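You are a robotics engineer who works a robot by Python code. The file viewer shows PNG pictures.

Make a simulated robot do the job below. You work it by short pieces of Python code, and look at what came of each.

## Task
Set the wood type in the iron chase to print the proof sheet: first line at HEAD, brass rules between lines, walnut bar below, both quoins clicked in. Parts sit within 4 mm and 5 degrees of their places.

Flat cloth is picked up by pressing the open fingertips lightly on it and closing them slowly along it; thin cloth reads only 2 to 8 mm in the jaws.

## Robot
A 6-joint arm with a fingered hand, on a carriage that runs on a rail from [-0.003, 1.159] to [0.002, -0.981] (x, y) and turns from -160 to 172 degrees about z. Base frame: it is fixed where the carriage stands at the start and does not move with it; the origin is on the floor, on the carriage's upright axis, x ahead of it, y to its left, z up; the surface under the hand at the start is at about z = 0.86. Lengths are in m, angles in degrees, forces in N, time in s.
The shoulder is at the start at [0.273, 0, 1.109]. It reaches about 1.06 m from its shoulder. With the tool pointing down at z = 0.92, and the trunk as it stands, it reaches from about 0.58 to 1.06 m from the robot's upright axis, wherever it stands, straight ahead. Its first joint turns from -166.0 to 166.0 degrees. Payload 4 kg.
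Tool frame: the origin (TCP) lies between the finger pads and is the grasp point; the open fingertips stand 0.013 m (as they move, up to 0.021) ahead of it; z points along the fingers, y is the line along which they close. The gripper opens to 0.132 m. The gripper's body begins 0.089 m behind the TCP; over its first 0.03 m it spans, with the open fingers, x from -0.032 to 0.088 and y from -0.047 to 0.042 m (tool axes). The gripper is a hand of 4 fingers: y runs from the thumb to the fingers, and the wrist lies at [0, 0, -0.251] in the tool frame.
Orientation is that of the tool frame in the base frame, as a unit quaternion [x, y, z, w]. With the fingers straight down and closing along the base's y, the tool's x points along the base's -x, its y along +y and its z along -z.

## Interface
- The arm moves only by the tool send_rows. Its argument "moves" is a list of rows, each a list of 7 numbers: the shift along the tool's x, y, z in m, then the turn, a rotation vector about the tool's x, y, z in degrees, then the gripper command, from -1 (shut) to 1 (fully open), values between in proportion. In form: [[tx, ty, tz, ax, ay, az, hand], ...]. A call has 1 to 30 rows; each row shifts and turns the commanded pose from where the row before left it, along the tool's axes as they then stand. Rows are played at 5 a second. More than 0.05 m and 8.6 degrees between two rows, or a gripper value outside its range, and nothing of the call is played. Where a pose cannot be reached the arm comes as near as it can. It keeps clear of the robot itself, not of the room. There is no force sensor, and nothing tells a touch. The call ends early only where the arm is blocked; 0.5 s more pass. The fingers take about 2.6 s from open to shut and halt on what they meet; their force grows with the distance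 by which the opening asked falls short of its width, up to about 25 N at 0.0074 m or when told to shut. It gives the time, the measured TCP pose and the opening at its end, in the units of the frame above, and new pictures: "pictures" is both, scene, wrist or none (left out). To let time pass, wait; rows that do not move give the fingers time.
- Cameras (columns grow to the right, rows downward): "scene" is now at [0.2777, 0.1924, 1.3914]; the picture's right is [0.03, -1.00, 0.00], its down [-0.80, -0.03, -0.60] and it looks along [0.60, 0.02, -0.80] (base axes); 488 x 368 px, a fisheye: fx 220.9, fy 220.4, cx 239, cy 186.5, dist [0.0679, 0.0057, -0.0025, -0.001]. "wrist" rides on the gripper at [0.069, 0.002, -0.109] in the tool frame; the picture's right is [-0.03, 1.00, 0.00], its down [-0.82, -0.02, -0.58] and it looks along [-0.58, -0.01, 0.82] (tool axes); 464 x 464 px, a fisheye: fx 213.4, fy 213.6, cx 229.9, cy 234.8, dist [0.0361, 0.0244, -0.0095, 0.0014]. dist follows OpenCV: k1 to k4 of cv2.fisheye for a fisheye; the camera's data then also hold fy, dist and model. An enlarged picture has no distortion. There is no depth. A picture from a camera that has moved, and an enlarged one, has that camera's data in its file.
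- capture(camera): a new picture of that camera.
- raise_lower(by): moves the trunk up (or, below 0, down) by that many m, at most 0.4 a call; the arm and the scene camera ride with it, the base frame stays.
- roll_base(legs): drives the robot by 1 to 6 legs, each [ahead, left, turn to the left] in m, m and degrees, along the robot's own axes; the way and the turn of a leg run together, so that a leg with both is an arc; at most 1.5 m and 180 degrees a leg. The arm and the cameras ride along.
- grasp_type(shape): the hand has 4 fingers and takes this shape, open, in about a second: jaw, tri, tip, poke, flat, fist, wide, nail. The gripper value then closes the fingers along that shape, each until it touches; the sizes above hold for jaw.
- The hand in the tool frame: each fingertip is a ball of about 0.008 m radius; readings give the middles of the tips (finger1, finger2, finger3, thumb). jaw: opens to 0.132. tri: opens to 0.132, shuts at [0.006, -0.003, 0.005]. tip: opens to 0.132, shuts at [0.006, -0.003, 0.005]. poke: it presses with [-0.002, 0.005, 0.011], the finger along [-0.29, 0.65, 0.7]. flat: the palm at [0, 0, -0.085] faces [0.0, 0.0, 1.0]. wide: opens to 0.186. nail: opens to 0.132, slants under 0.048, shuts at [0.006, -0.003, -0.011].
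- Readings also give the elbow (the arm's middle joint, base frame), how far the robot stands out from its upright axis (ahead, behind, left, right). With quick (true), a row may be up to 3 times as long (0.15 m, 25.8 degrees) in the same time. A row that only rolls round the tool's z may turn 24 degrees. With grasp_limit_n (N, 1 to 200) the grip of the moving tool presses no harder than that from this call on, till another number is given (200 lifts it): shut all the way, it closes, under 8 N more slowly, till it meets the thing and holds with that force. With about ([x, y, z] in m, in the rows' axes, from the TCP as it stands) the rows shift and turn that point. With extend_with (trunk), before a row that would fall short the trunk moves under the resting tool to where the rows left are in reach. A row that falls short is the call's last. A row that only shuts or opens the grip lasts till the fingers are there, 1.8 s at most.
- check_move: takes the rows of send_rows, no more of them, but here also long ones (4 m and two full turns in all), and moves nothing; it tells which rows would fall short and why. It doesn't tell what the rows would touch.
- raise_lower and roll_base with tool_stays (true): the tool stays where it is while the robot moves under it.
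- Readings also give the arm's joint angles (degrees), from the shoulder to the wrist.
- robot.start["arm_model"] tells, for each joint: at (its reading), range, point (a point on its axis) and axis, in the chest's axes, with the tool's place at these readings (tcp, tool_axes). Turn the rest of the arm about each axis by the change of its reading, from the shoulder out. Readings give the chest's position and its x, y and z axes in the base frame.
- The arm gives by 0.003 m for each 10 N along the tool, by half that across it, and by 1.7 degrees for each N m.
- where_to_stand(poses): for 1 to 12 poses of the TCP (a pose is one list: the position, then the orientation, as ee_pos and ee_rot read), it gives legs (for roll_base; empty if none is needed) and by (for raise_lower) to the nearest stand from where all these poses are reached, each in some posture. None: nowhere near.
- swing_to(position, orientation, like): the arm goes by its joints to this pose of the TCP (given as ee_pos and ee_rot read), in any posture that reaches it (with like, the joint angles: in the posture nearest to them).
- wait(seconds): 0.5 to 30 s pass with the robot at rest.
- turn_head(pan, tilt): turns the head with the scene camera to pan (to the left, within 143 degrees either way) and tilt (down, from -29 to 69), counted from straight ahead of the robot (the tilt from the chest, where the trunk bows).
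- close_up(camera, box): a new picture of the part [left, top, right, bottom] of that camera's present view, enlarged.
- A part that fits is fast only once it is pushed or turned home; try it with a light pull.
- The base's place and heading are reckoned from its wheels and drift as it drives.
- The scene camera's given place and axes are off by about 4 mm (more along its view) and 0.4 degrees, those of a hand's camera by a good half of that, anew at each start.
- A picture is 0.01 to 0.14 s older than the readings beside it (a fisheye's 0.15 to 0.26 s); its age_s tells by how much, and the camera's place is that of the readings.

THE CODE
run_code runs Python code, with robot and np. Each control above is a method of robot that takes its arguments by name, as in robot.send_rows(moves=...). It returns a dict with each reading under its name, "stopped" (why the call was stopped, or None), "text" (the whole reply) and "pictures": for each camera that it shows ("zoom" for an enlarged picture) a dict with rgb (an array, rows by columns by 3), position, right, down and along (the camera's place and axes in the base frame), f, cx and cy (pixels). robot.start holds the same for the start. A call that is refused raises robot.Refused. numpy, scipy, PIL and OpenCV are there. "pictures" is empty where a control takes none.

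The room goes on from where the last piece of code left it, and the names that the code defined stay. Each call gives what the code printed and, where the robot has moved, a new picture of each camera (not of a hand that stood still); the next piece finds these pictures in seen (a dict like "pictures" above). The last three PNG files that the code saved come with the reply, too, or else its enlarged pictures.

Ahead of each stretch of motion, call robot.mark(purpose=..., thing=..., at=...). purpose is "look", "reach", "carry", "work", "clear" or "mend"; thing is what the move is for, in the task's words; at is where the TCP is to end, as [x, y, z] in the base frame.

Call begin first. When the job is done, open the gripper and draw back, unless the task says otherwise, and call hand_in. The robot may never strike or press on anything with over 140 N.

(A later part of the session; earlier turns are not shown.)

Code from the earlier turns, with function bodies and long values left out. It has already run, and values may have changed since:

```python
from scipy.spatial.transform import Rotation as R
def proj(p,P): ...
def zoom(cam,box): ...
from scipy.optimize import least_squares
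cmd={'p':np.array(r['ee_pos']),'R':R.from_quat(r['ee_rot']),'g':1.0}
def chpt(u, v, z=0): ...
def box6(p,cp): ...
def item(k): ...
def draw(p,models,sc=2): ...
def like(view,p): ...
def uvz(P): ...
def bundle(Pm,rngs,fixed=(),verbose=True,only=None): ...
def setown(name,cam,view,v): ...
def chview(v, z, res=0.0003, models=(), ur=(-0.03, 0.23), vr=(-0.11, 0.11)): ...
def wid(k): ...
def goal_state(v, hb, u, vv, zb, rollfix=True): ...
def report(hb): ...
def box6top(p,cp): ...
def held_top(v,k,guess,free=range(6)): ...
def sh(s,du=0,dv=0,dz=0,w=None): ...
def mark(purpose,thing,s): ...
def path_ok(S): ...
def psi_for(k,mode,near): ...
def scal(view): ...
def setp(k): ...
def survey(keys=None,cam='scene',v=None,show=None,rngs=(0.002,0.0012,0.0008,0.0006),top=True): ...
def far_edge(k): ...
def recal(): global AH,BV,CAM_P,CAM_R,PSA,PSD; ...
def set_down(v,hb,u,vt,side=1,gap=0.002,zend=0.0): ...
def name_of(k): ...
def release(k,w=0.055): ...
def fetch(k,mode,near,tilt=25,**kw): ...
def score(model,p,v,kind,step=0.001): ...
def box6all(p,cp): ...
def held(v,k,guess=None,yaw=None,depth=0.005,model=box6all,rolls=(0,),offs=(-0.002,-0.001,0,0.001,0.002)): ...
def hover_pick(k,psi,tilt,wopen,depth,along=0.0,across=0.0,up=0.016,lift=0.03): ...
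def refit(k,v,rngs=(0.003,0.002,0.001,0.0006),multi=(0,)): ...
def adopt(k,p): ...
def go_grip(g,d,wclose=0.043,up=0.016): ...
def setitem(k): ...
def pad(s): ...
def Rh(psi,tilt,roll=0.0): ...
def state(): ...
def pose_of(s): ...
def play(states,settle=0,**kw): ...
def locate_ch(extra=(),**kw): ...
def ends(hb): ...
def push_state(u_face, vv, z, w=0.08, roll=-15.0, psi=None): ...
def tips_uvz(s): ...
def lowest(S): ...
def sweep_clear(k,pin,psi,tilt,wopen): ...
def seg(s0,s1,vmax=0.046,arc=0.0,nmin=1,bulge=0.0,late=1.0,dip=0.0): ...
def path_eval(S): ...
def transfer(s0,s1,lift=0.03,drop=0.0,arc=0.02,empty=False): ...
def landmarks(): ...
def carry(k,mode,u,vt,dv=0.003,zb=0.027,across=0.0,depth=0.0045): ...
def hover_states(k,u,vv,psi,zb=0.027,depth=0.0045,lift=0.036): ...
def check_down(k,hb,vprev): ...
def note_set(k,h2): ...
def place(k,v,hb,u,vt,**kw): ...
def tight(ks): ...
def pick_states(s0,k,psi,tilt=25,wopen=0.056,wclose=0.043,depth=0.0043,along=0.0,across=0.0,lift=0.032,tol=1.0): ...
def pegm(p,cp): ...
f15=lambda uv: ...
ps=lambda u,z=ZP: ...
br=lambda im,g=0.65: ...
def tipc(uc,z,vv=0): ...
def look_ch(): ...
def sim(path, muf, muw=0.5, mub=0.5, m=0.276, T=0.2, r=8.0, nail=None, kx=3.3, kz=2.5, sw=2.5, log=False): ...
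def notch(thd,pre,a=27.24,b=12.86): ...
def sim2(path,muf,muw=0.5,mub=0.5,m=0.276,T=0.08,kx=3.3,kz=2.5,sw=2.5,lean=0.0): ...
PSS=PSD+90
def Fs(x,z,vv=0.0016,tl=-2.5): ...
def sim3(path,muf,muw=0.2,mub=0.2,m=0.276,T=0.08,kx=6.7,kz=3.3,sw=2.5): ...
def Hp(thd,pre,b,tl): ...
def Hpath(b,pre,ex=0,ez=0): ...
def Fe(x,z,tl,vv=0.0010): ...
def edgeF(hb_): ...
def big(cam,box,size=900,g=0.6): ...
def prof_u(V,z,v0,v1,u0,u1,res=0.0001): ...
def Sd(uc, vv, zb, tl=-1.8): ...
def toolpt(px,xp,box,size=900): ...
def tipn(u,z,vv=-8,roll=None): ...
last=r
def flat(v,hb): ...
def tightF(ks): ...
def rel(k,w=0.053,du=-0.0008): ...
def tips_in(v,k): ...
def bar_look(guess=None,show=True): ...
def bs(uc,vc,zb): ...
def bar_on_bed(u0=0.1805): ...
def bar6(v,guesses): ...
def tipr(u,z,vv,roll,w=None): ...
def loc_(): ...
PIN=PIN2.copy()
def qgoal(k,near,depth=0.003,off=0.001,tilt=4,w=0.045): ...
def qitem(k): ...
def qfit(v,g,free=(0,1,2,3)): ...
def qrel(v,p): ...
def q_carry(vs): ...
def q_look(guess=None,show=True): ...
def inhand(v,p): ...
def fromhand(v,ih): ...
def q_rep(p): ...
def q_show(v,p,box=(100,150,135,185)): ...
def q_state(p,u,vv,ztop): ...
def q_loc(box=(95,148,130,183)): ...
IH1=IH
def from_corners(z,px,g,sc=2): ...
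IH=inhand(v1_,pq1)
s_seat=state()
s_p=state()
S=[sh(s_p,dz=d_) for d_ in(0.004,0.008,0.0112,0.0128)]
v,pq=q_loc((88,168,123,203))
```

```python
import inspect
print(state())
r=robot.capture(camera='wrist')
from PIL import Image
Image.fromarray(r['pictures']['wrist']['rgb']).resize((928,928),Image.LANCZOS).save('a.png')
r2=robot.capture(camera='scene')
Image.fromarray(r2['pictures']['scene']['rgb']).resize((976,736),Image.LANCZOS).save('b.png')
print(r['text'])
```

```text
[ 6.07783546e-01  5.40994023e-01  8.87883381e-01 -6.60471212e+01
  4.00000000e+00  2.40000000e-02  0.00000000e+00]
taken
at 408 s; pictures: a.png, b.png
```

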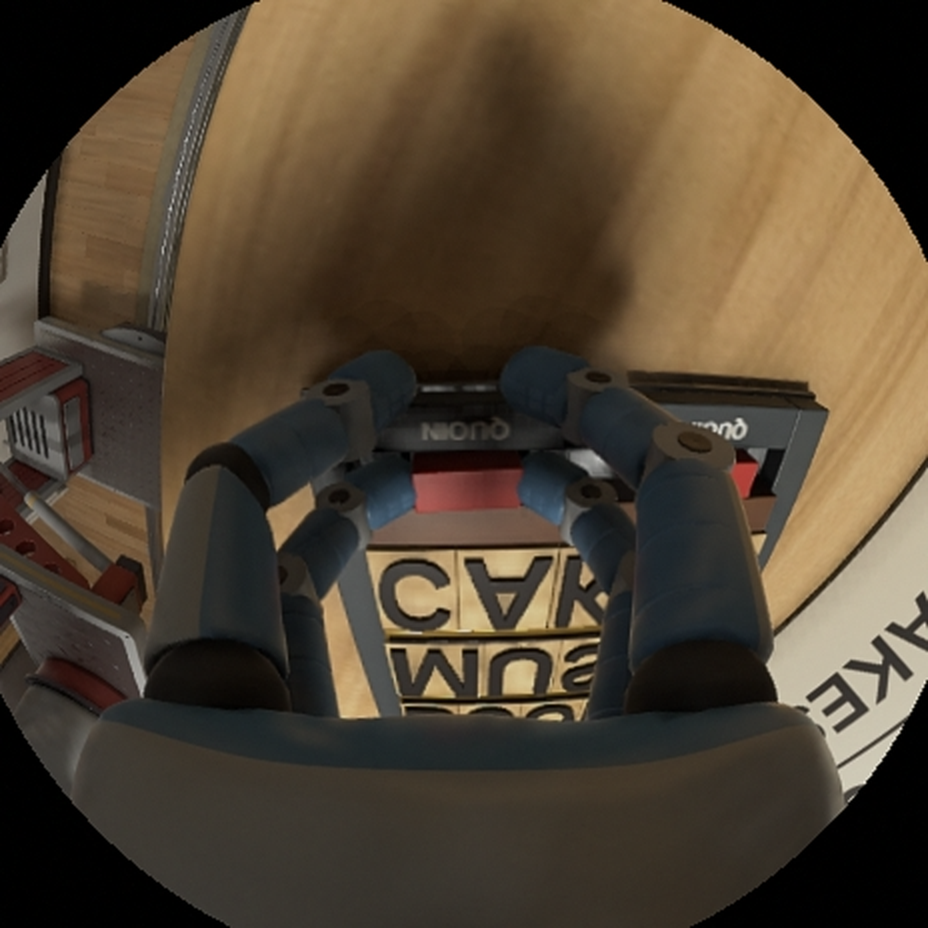

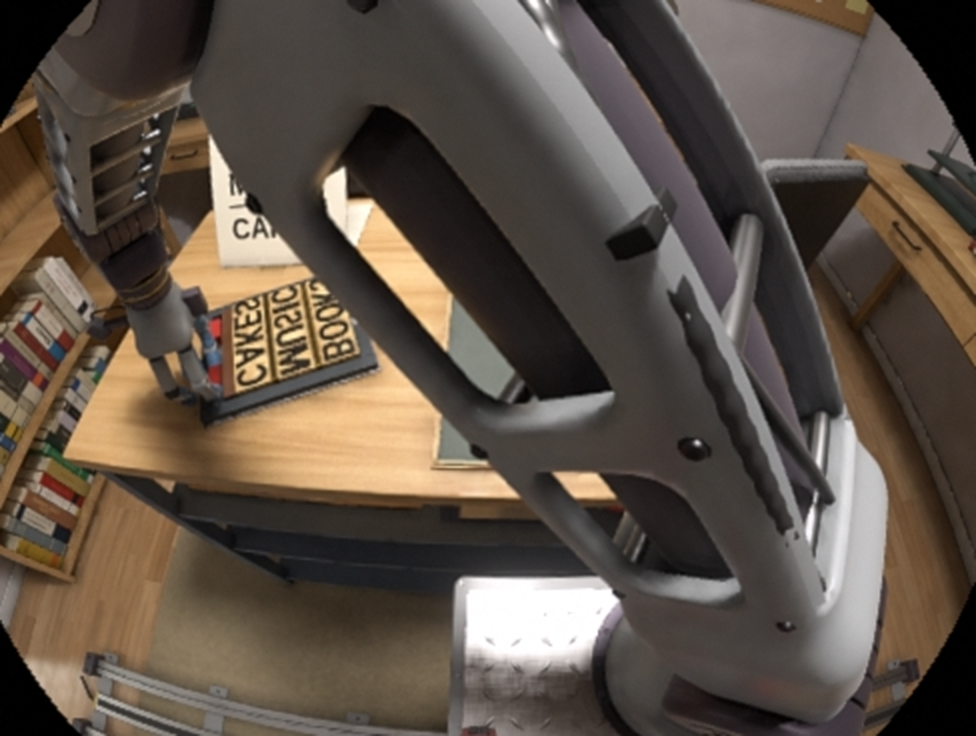

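```python
z=robot.close_up(camera='wrist',box=[185,195,285,295])
zz=z['pictures']['zoom']
print(zz['rgb'].shape, zz['f'],zz['cx'],zz['cy'])
def gam(a,g=0.6): return (255*(a/255.)**g).astype(np.uint8)
Image.fromarray(gam(zz['rgb'])).resize((928,928),Image.LANCZOS).save('a.png')
z2=robot.close_up(camera='scene',box=[80,150,140,215])
Image.fromarray(gam(z2['pictures']['zoom']['rgb'])).resize((900,975),Image.LANCZOS).save('b.png')
z3=robot.close_up(camera='wrist',box=[300,190,400,290])
Image.fromarray(gam(z3['pictures']['zoom']['rgb'])).resize((928,928),Image.LANCZOS).save('c.png')
print(IH, PIN, PSS)
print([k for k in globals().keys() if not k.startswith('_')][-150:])
```

```text
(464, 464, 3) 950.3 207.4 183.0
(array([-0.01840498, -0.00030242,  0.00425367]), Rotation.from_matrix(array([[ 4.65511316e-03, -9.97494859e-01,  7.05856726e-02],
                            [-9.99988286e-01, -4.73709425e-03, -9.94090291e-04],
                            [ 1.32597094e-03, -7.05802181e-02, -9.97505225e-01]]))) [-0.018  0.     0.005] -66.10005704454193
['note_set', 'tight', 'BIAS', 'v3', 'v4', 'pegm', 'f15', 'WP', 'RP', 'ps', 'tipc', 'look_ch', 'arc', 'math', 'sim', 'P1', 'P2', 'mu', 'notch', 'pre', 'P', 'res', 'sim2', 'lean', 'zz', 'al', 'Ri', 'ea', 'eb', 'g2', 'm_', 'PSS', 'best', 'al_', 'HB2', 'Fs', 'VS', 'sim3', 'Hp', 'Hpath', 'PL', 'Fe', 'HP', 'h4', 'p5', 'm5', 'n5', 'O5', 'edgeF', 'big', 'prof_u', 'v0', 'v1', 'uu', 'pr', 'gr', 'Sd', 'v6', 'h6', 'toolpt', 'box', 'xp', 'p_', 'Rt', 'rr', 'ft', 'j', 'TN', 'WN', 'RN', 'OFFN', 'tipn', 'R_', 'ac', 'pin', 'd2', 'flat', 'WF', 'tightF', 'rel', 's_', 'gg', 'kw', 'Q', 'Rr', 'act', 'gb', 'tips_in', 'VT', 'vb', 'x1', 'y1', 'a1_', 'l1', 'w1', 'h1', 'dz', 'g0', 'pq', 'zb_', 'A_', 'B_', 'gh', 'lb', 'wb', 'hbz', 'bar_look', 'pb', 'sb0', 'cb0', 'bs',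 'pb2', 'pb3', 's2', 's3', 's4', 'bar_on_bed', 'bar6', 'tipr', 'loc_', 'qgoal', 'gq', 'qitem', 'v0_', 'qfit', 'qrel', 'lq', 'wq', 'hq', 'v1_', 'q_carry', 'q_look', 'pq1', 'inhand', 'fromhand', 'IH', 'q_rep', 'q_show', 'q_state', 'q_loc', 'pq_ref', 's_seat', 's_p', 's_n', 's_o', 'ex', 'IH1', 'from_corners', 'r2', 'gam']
at 408 s; pictures: a.png, b.png, c.png
```

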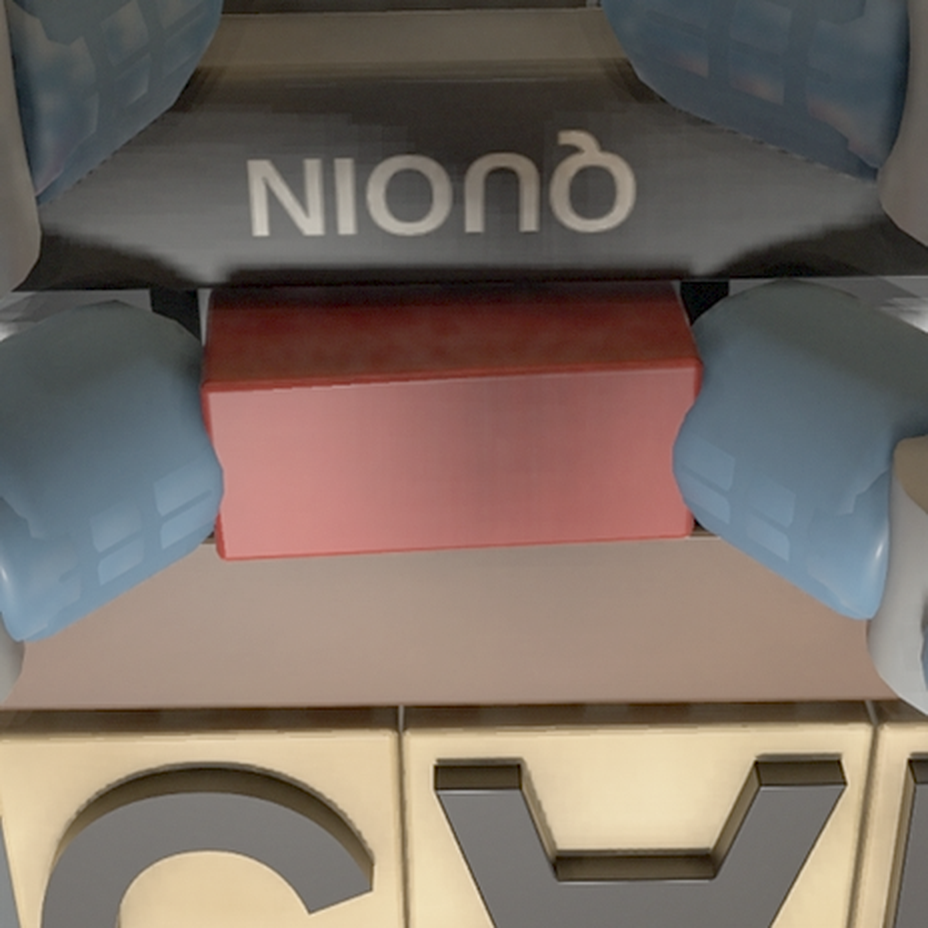

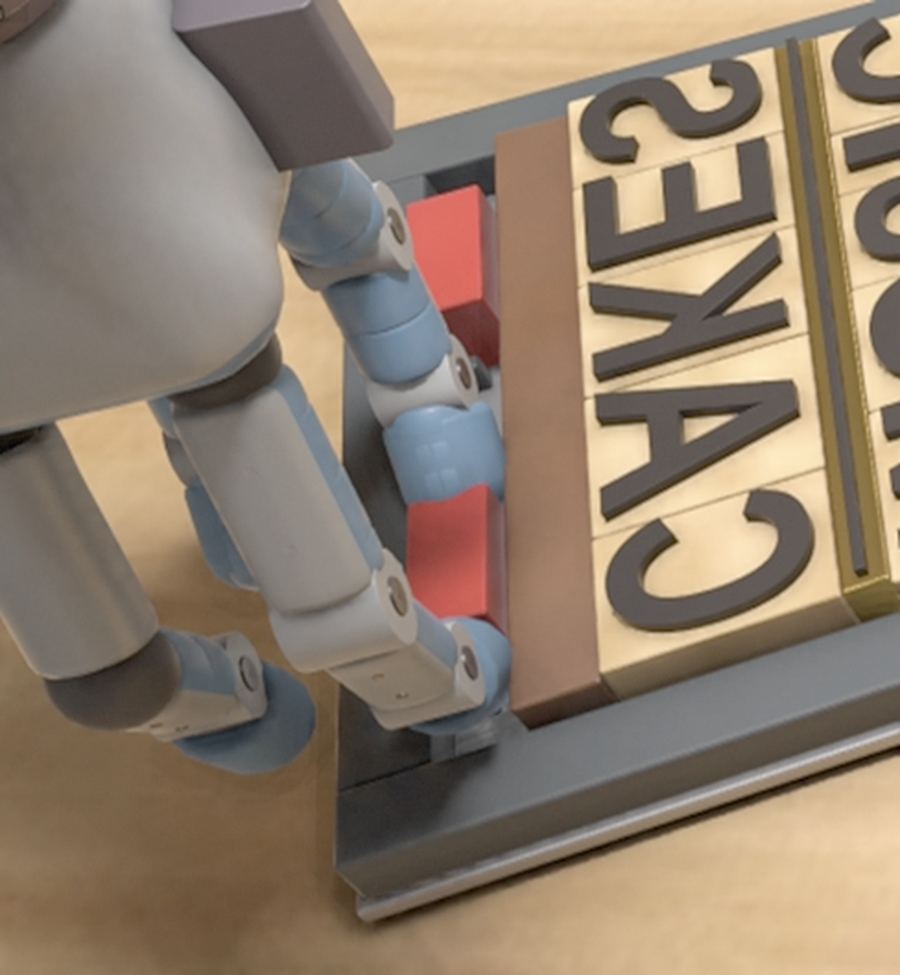

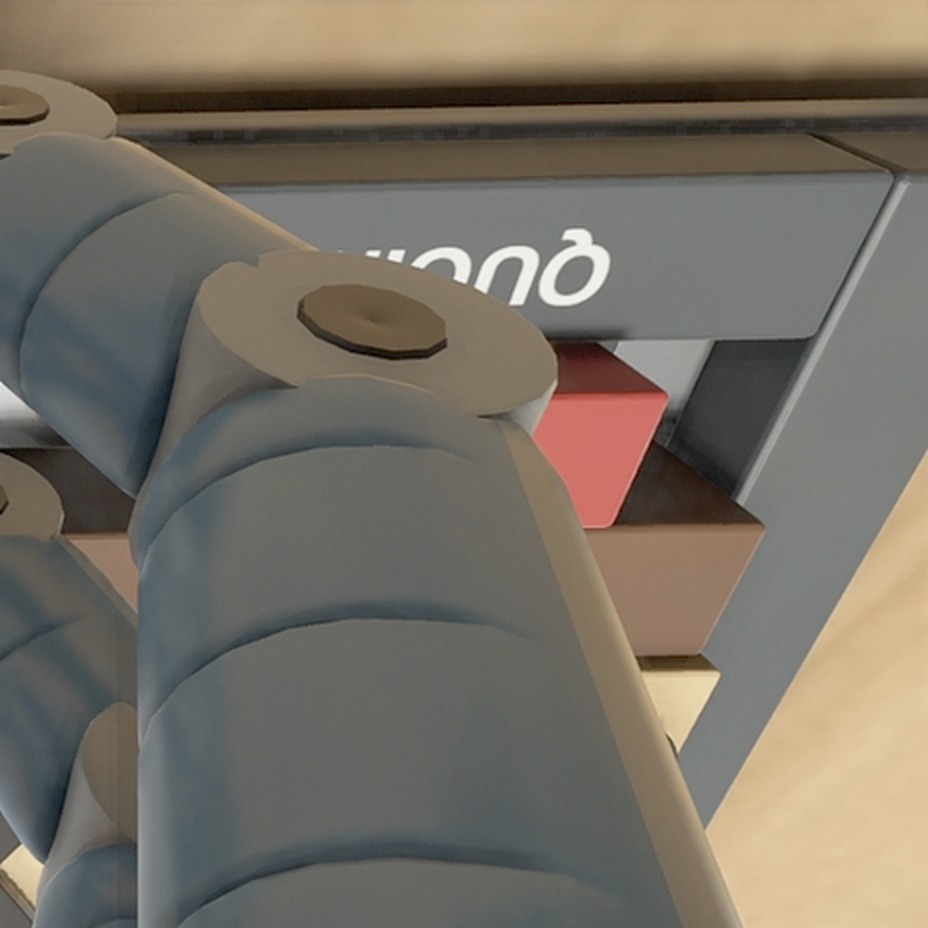

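```python
v,pq_=q_loc(box=(88,168,123,203))
print(type(v), v.keys() if isinstance(v,dict) else len(v))
for k,val in v.items():
    print(k, getattr(val,'shape',val) if not isinstance(val,(list,dict)) else type(val))
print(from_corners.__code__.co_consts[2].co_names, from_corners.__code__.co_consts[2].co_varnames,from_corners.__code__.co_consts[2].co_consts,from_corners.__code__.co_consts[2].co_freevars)
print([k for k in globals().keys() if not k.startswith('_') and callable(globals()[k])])
```

```text
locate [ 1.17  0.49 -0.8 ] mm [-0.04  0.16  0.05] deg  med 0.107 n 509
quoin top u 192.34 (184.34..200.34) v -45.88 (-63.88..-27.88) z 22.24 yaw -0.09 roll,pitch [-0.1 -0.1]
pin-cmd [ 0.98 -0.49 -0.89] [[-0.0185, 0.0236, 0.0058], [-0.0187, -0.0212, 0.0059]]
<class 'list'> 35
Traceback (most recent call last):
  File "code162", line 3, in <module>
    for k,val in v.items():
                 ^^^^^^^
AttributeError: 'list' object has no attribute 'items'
at 408 s; pictures: b.png
```

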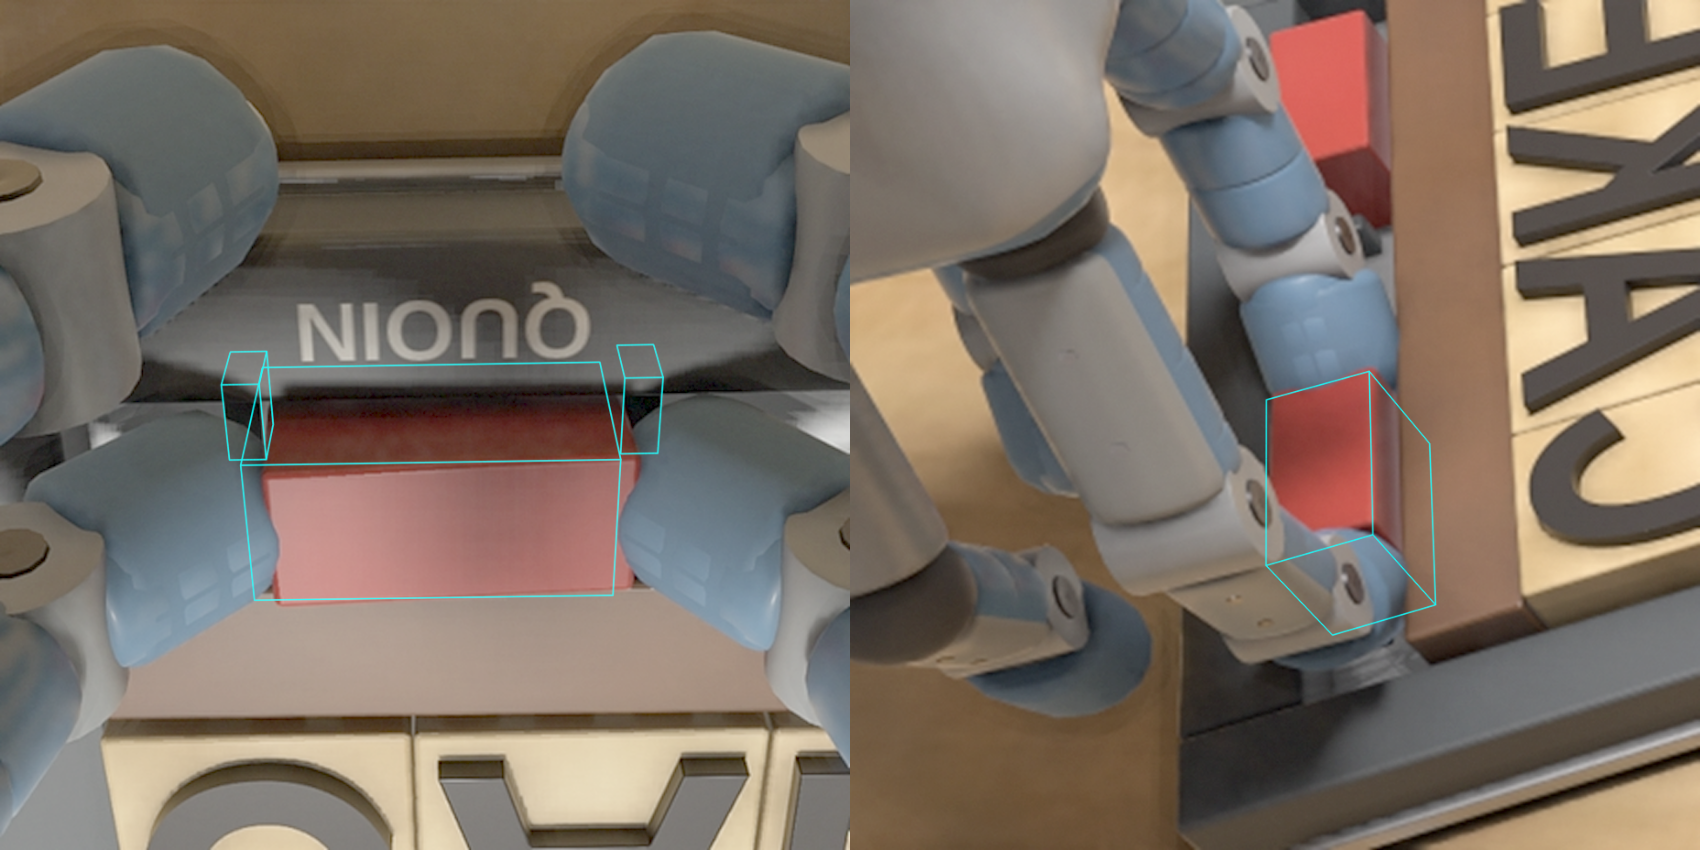

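```python
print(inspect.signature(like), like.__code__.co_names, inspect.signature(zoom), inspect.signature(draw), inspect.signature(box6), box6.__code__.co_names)
zq=like(zoom('wrist',[195,215,275,295]),v) if True else None
print(type(zq))
zq0=zq[0] if isinstance(zq,list) else zq
Image.fromarray(gam(zq0['rgb'])).resize((1392,1392),Image.BICUBIC).save('a.png')
```

```text
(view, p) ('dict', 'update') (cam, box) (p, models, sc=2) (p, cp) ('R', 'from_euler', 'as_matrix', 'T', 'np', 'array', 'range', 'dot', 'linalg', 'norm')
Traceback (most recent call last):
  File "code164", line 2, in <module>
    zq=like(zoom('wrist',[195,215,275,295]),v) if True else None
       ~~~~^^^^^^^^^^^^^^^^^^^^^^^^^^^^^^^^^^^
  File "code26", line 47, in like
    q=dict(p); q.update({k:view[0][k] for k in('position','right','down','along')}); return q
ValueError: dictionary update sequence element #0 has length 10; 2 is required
at 408 s; pictures: 4714_zoom.png
```

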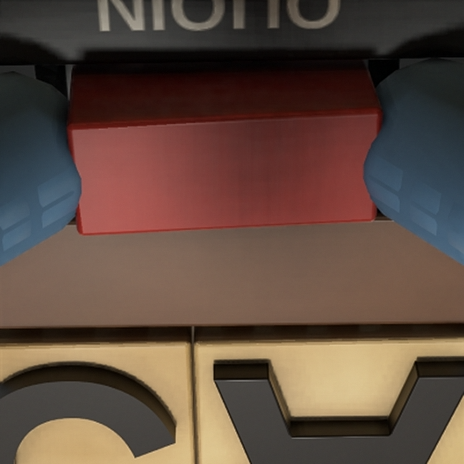

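```python
zq0=like(v,zoom('wrist',[195,210,275,290]))
Image.fromarray(gam(zq0['rgb'])).resize((1392,1392),Image.BICUBIC).save('a.png')
zs=zoom('scene',[98,172,122,196])
zs0=scal([zs])[0]
print(zs0['rgb'].shape)
Image.fromarray(gam(zs0['rgb'])).resize((zs0['rgb'].shape[1]*3,zs0['rgb'].shape[0]*3),Image.BICUBIC).save('b.png')
```

```text
(488, 488, 3)
at 408 s; pictures: a.png, b.png
```

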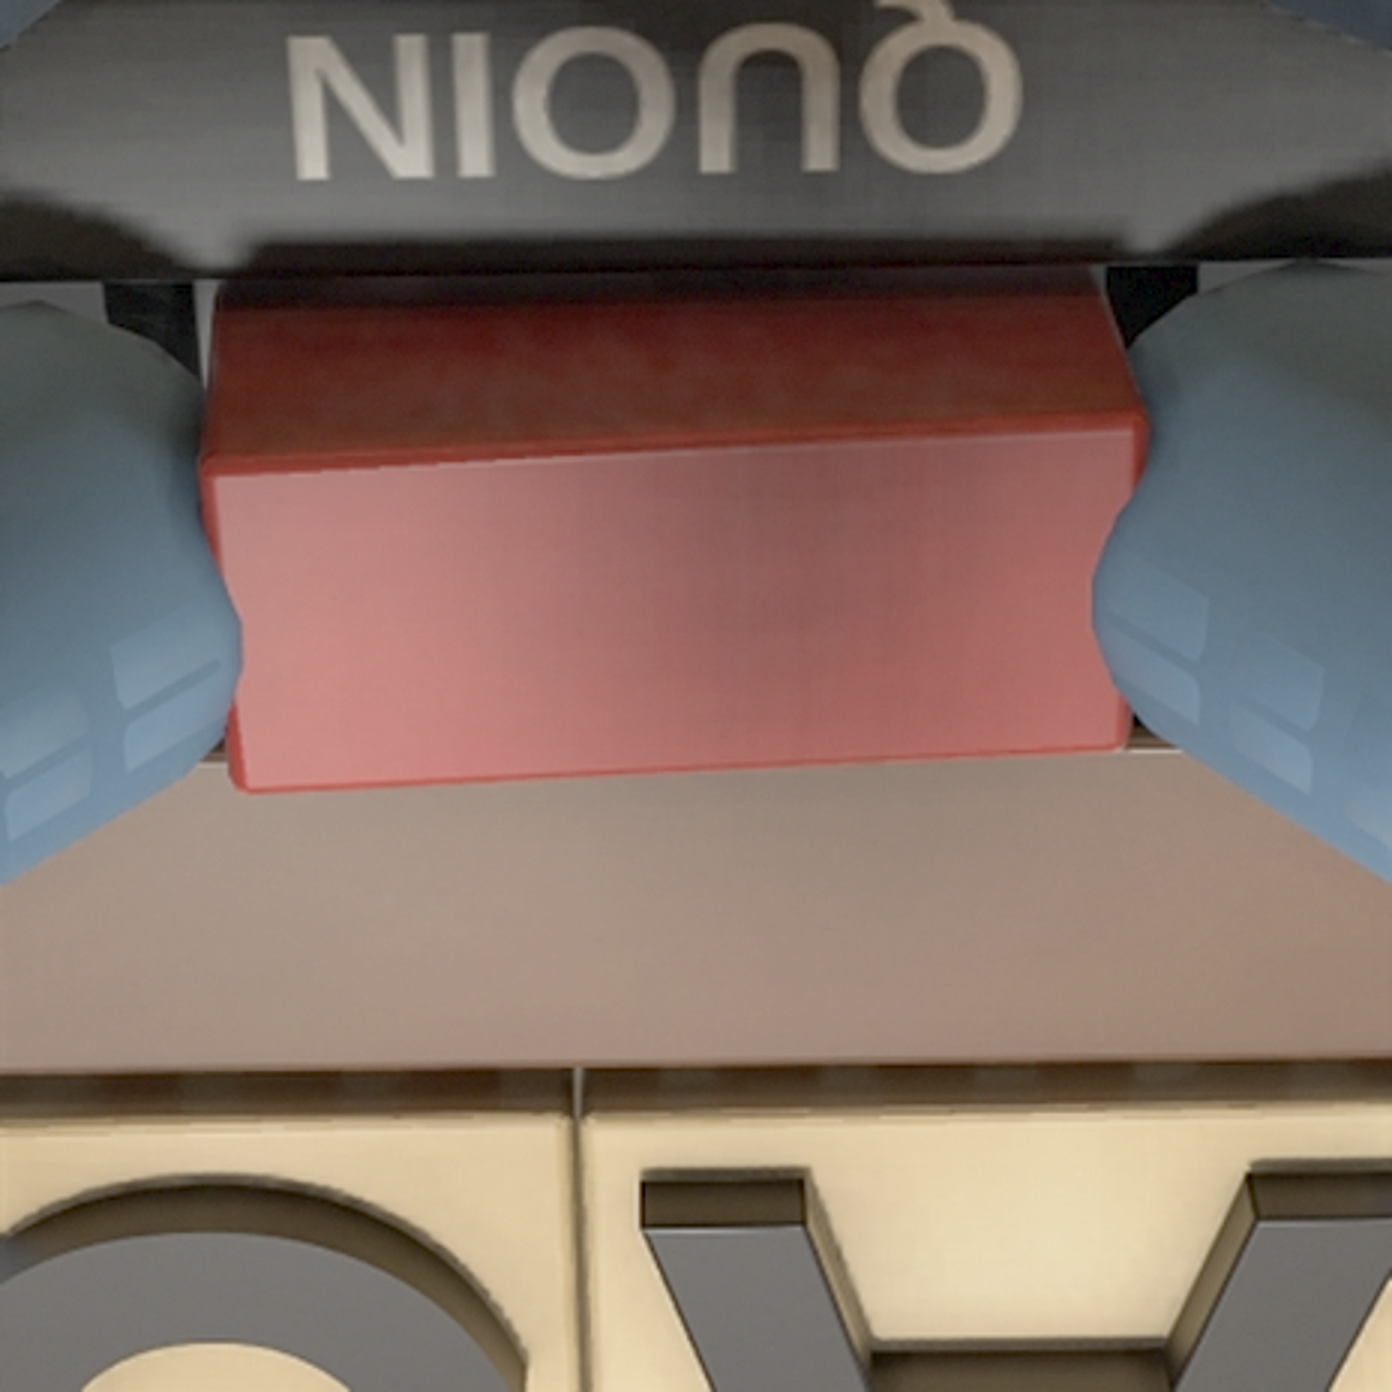

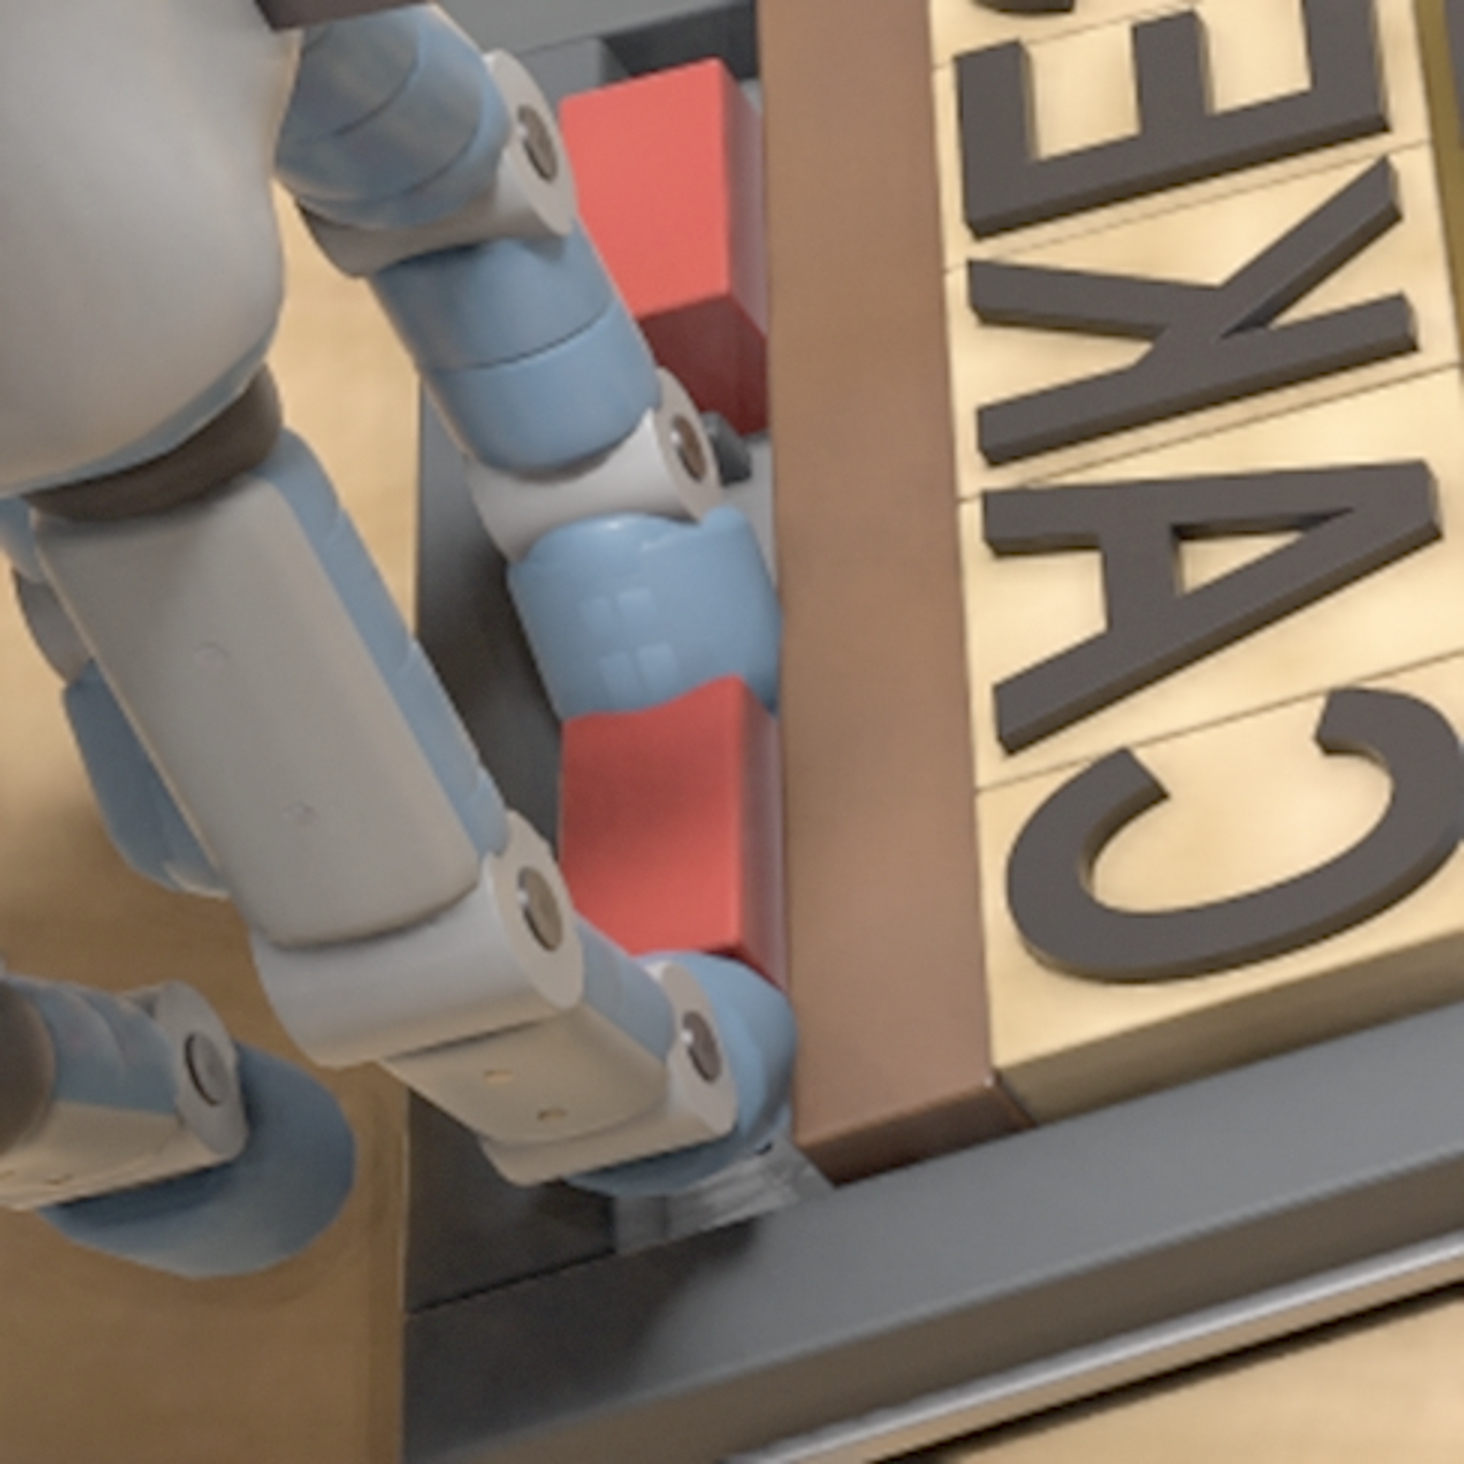

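```python
def qc(q,su,sv,sz=0):
    # q=(u,v,z,yaw,roll about u, pitch about v) mm/deg ; corner in chase coords
    Rq=R.from_euler('zxy',[q[3],q[4],q[5]],degrees=True)
    d=Rq.apply([su*8,sv*18,-sz*20]); p=np.array(q[:3])+d
    return chpt(p[0]/1000,p[1]/1000,p[2]/1000)
obs=[(zq0,(1,-1),(200,462)),(zq0,(1,1),(1148,416)),(zq0,(-1,-1),(233,795)),(zq0,(-1,1),(1130,748)),
     (zs0,(-1,1),(741,675)),(zs0,(1,1),(563,718)),(zs0,(-1,-1),(741,947))]
def rs(q,ob):
    return np.concatenate([(proj(c,qc(q,*s))[0]-(np.array(px)+.5)/3+.5)*(1 if c is zq0 else 0.7) for c,s,px in ob])
for ob in (obs,obs[:4]):
    s=least_squares(rs,[192.5,-44.75,22,0,0,0],args=(ob,))
    print(s.x.round(2), np.round(s.fun,1))
    print([ (uvz(qc(s.x,a,b))*1000).round(1) for a,b in((1,-1),(1,1),(-1,-1),(-1,1))])
ob1=[(zs0,(-1,1),(718,58)),(zs0,(-1,-1),(729,293)),(zs0,(1,1),(560,100))]
for vv in (44.0,44.75,45.5):
    s=least_squares(lambda x:rs([x[0],vv,x[1],x[2],0,0],ob1),[192.5,20,0]); print(vv,s.x.round(2),np.round(s.fun,1))
```

```text
[191.73 -43.75  21.61  -0.22  -3.12  -2.46] [-1.6 -0.1  1.7 -0.4 -0.5 -0.1  0.2  0.1  1.1 -0.3  0.1  0.4  1.  -1. ]
[array([199.6, -61.8,  22.9]), array([199.8, -25.8,  21. ]), array([183.6, -61.7,  22.2]), array([183.9, -25.7,  20.3])]
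[191.18 -43.75  20.8   -0.32  -3.03  -1.96] [-0.4  0.1  0.5 -0.3  0.6 -0.1 -0.6  0.3]
[array([199. , -61.8,  22. ]), array([199.3, -25.8,  20.1]), array([183.1, -61.7,  21.5]), array([183.3, -25.7,  19.6])]
44.0 [191.82  21.71  -0.25] [ 0.7 -0.1  0.   0.1 -0.7  0. ]
44.75 [192.11  21.09  -0.26] [ 0.7 -0.   0.   0.  -0.7  0. ]
45.5 [192.41  20.48  -0.26] [ 0.7 -0.  -0.  -0.  -0.6  0.1]
at 408 s; pictures: none, as the robot has not moved
```

```python
s0=state()
s1=sh(s0,dz=0.0025)
mark('work','second quoin: light pull',s1)
play([s1],settle=1)
v,pq_=q_loc(box=(88,168,123,203))
print(last['fingertips'], last.get('opening'), [k for k in last.keys()])
zq0=like(v,zoom('wrist',[195,210,275,290]))
Image.fromarray(gam(zq0['rgb'])).resize((1392,1392),Image.BICUBIC).save('a.png')
print(IH1[0])
```

```text
t 408.4 rows 2 pos [0.5987, 0.5568, 0.8966] err mm [-1.9 -0.3 -0. ] rot [0.2  0.1  0.07] w 0.0241 stopped None
locate [ 0.56  0.09 -0.89] mm [ 0.06 -0.09  0.23] deg  med 0.108 n 504
quoin top u 191.89 (183.89..199.89) v -46.48 (-64.48..-28.48) z 23.40 yaw 0.07 roll,pitch [-0.   0.3]
pin-cmd [ 0.53 -1.09 -2.24] [[-0.0174, 0.023, 0.0052], [-0.0181, -0.0212, 0.0066]]
[[0.018, 0.0202, 0.0057], [-0.0174, 0.023, 0.0052], [-0.0181, -0.0212, 0.0066], [0.019, -0.0198, 0.0054]] None ['stopped', 'text', 'time_s', 'ee_pos', 'ee_rot', 'grip_width', 'shape', 'fingertips', 'joint angles', 'elbow', "joints allow a turn about the tool's z of", 'trunk travel left (down, up)', 'robot x, y, heading', 'stands out', 'chest position', 'chest axes', 'head pan, tilt', 'pictures']
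[-0.01704912 -0.00030455  0.00328921]
at 408 s; pictures: scene, wrist, b.png, a.png
```

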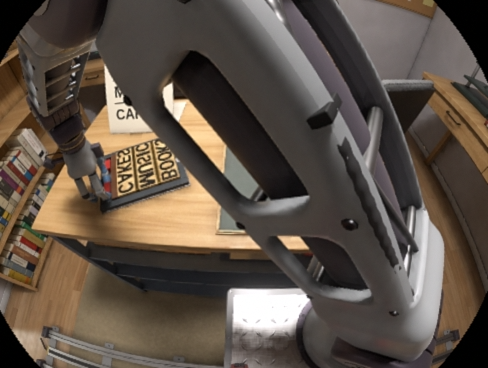

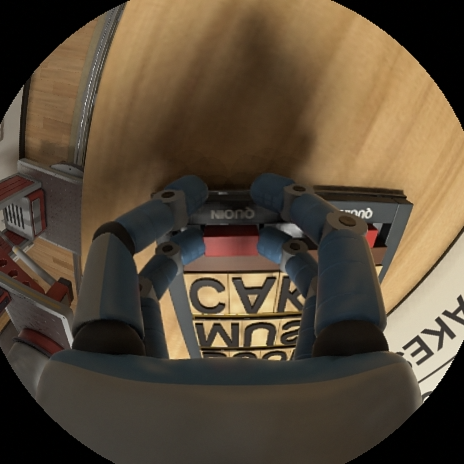

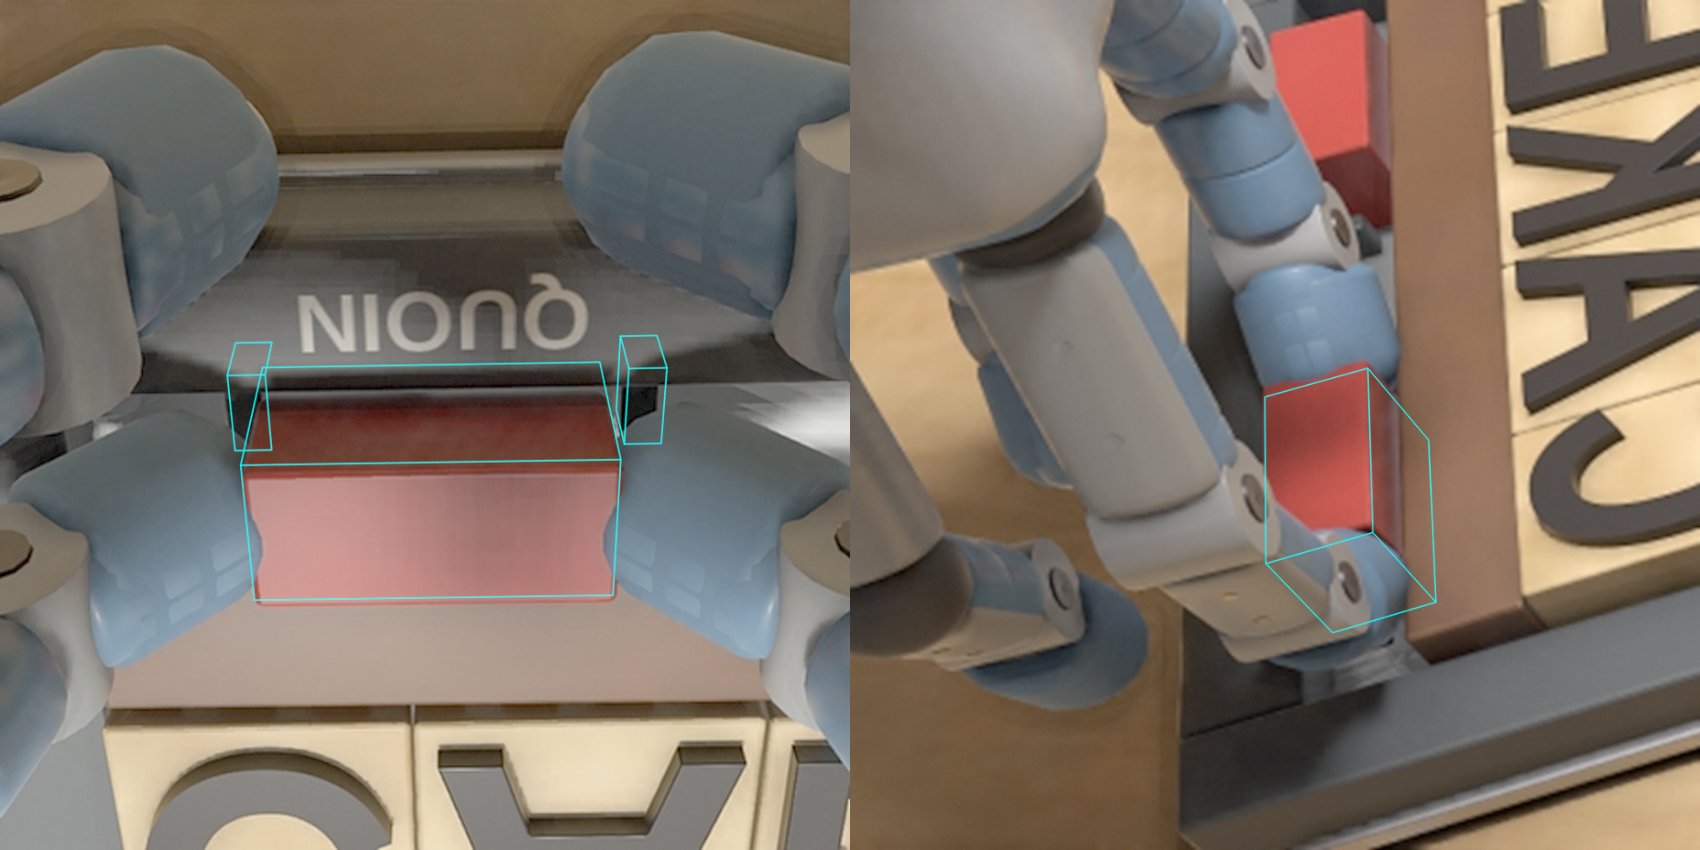

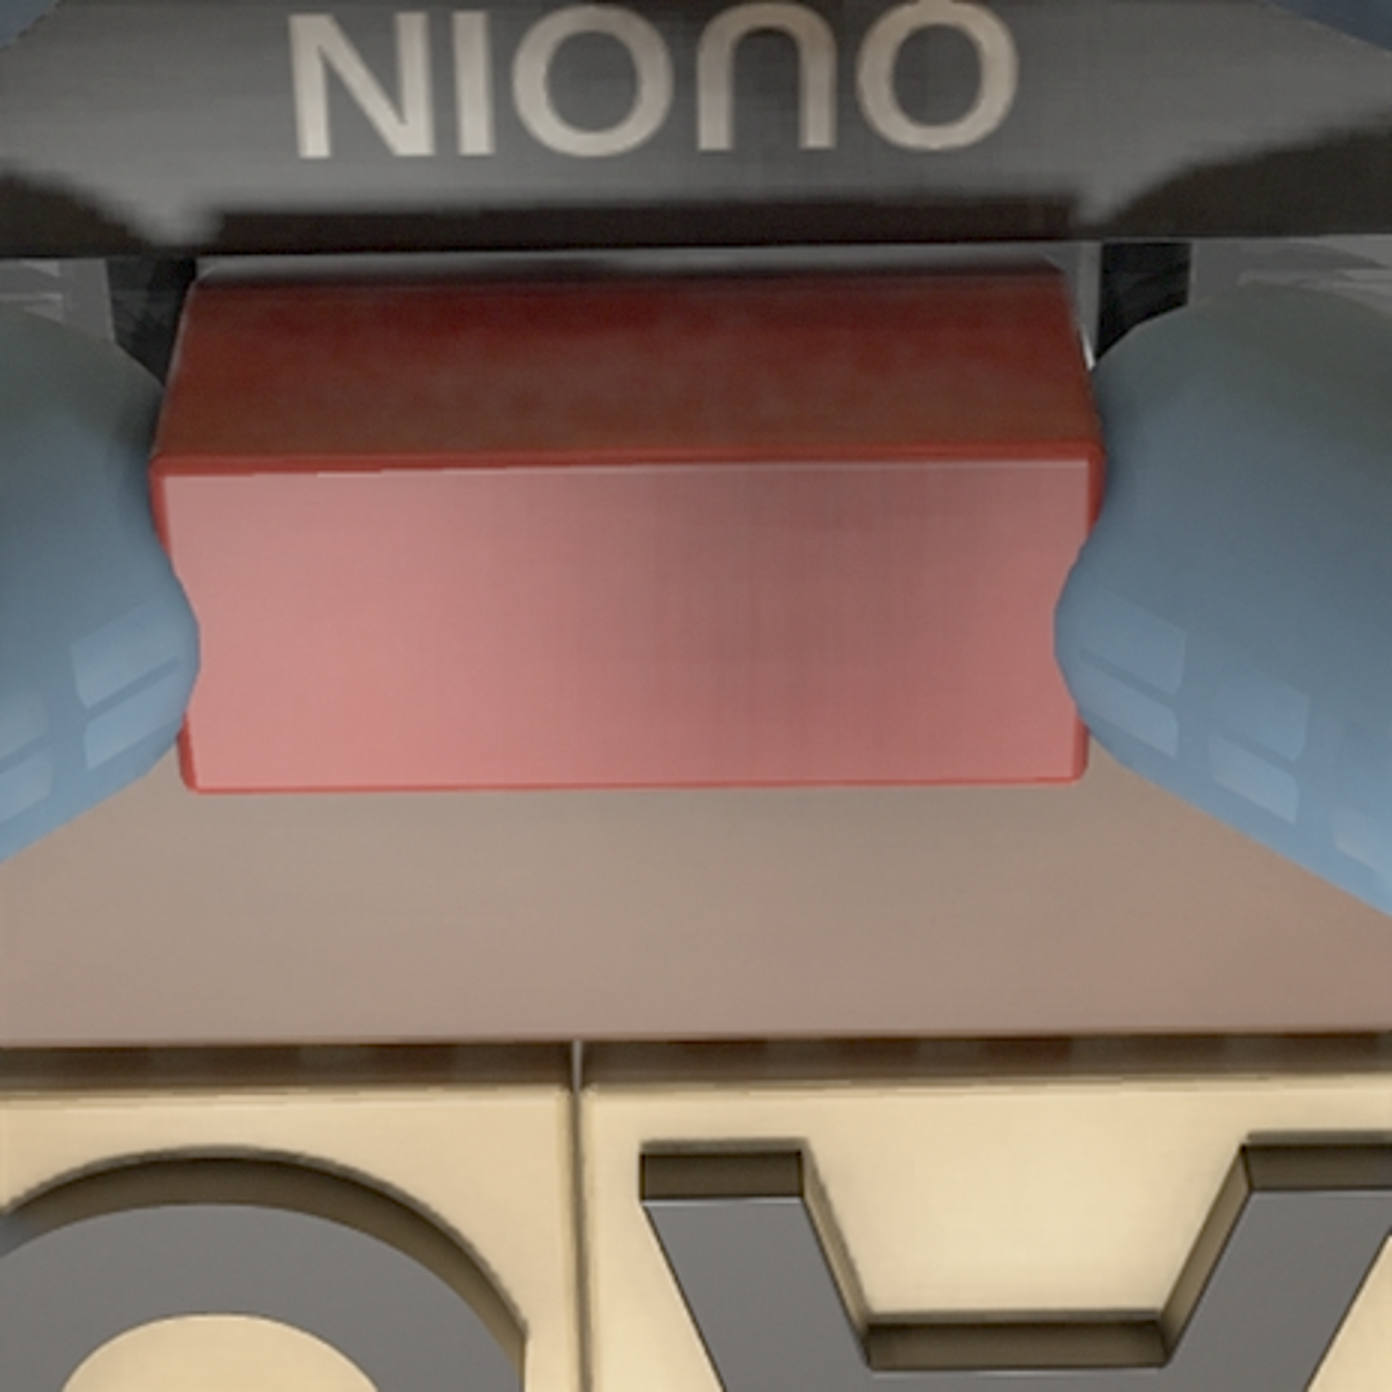

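```python
v,pq_=q_loc(box=(88,168,123,203))
zq0=like(v,zoom('wrist',[195,210,275,290]))
Image.fromarray(gam(zq0['rgb'])).resize((1392,1392),Image.BICUBIC).save('a.png')
print(last['ee_pos'], state(), cmd)
print(last['text'])
```

```text
locate [ 0.56  0.08 -0.89] mm [ 0.06 -0.09  0.22] deg  med 0.109 n 497
quoin top u 191.89 (183.89..199.89) v -46.49 (-64.49..-28.49) z 23.40 yaw 0.07 roll,pitch [-0.   0.3]
pin-cmd [ 0.53 -1.1  -2.24] [[-0.0174, 0.023, 0.0052], [-0.0181, -0.0212, 0.0066]]
[0.5987, 0.5568, 0.8966] [ 6.07783546e-01  5.40994023e-01  8.90383381e-01 -6.60471212e+01
  4.00000000e+00  2.40000000e-02  0.00000000e+00] {'p': array([0.60063521, 0.55708504, 0.89662682]), 'R': Rotation.from_matrix(array([[-0.40499623,  0.91387966, -0.0283201 ],
                            [ 0.91165349,  0.40598519,  0.06374902],
                            [ 0.06975647,  0.        , -0.99756405]])), 'g': -0.6363636363636364, 'psi': np.float64(-66.04712124767352), 'tilt': np.float64(4.0), 'w': np.float64(0.024), 'wmax': 0.132, 'roll': np.float64(0.0)}
time_s: 408.4
ee_pos: [0.5987, 0.5568, 0.8966]
ee_rot: [0.544, 0.838, 0.02, -0.031]
grip_width: 0.0241
shape: jaw
fingertips: [[0.018, 0.0202, 0.0057], [-0.0174, 0.023, 0.0052], [-0.0181, -0.0212, 0.0066], [0.019, -0.0198, 0.0054]]
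joint angles: [-60.8, 37.4, 0.0, 88.2, 4.3, 51.9, 34.2]
elbow: [0.445, 0.2524, 1.3312]
joints allow a turn about the tool's z of: [130.0, -200.0]
trunk travel left (down, up): [-0.335, 0.293]
robot x, y, heading: [0.0005, -0.0021, -0.1]
stands out: [0.667, 0.3, 1.39, 1.211]
chest position: [0.3042, -0.0002, 1.0198]
chest axes: [[1.0, 0.0, 0.0], [0.0, 1.0, 0.0], [0.0, 0.0, 1.0]]
head pan, tilt: [1.8, 53.1]
at 408 s; pictures: b.png, a.png
```

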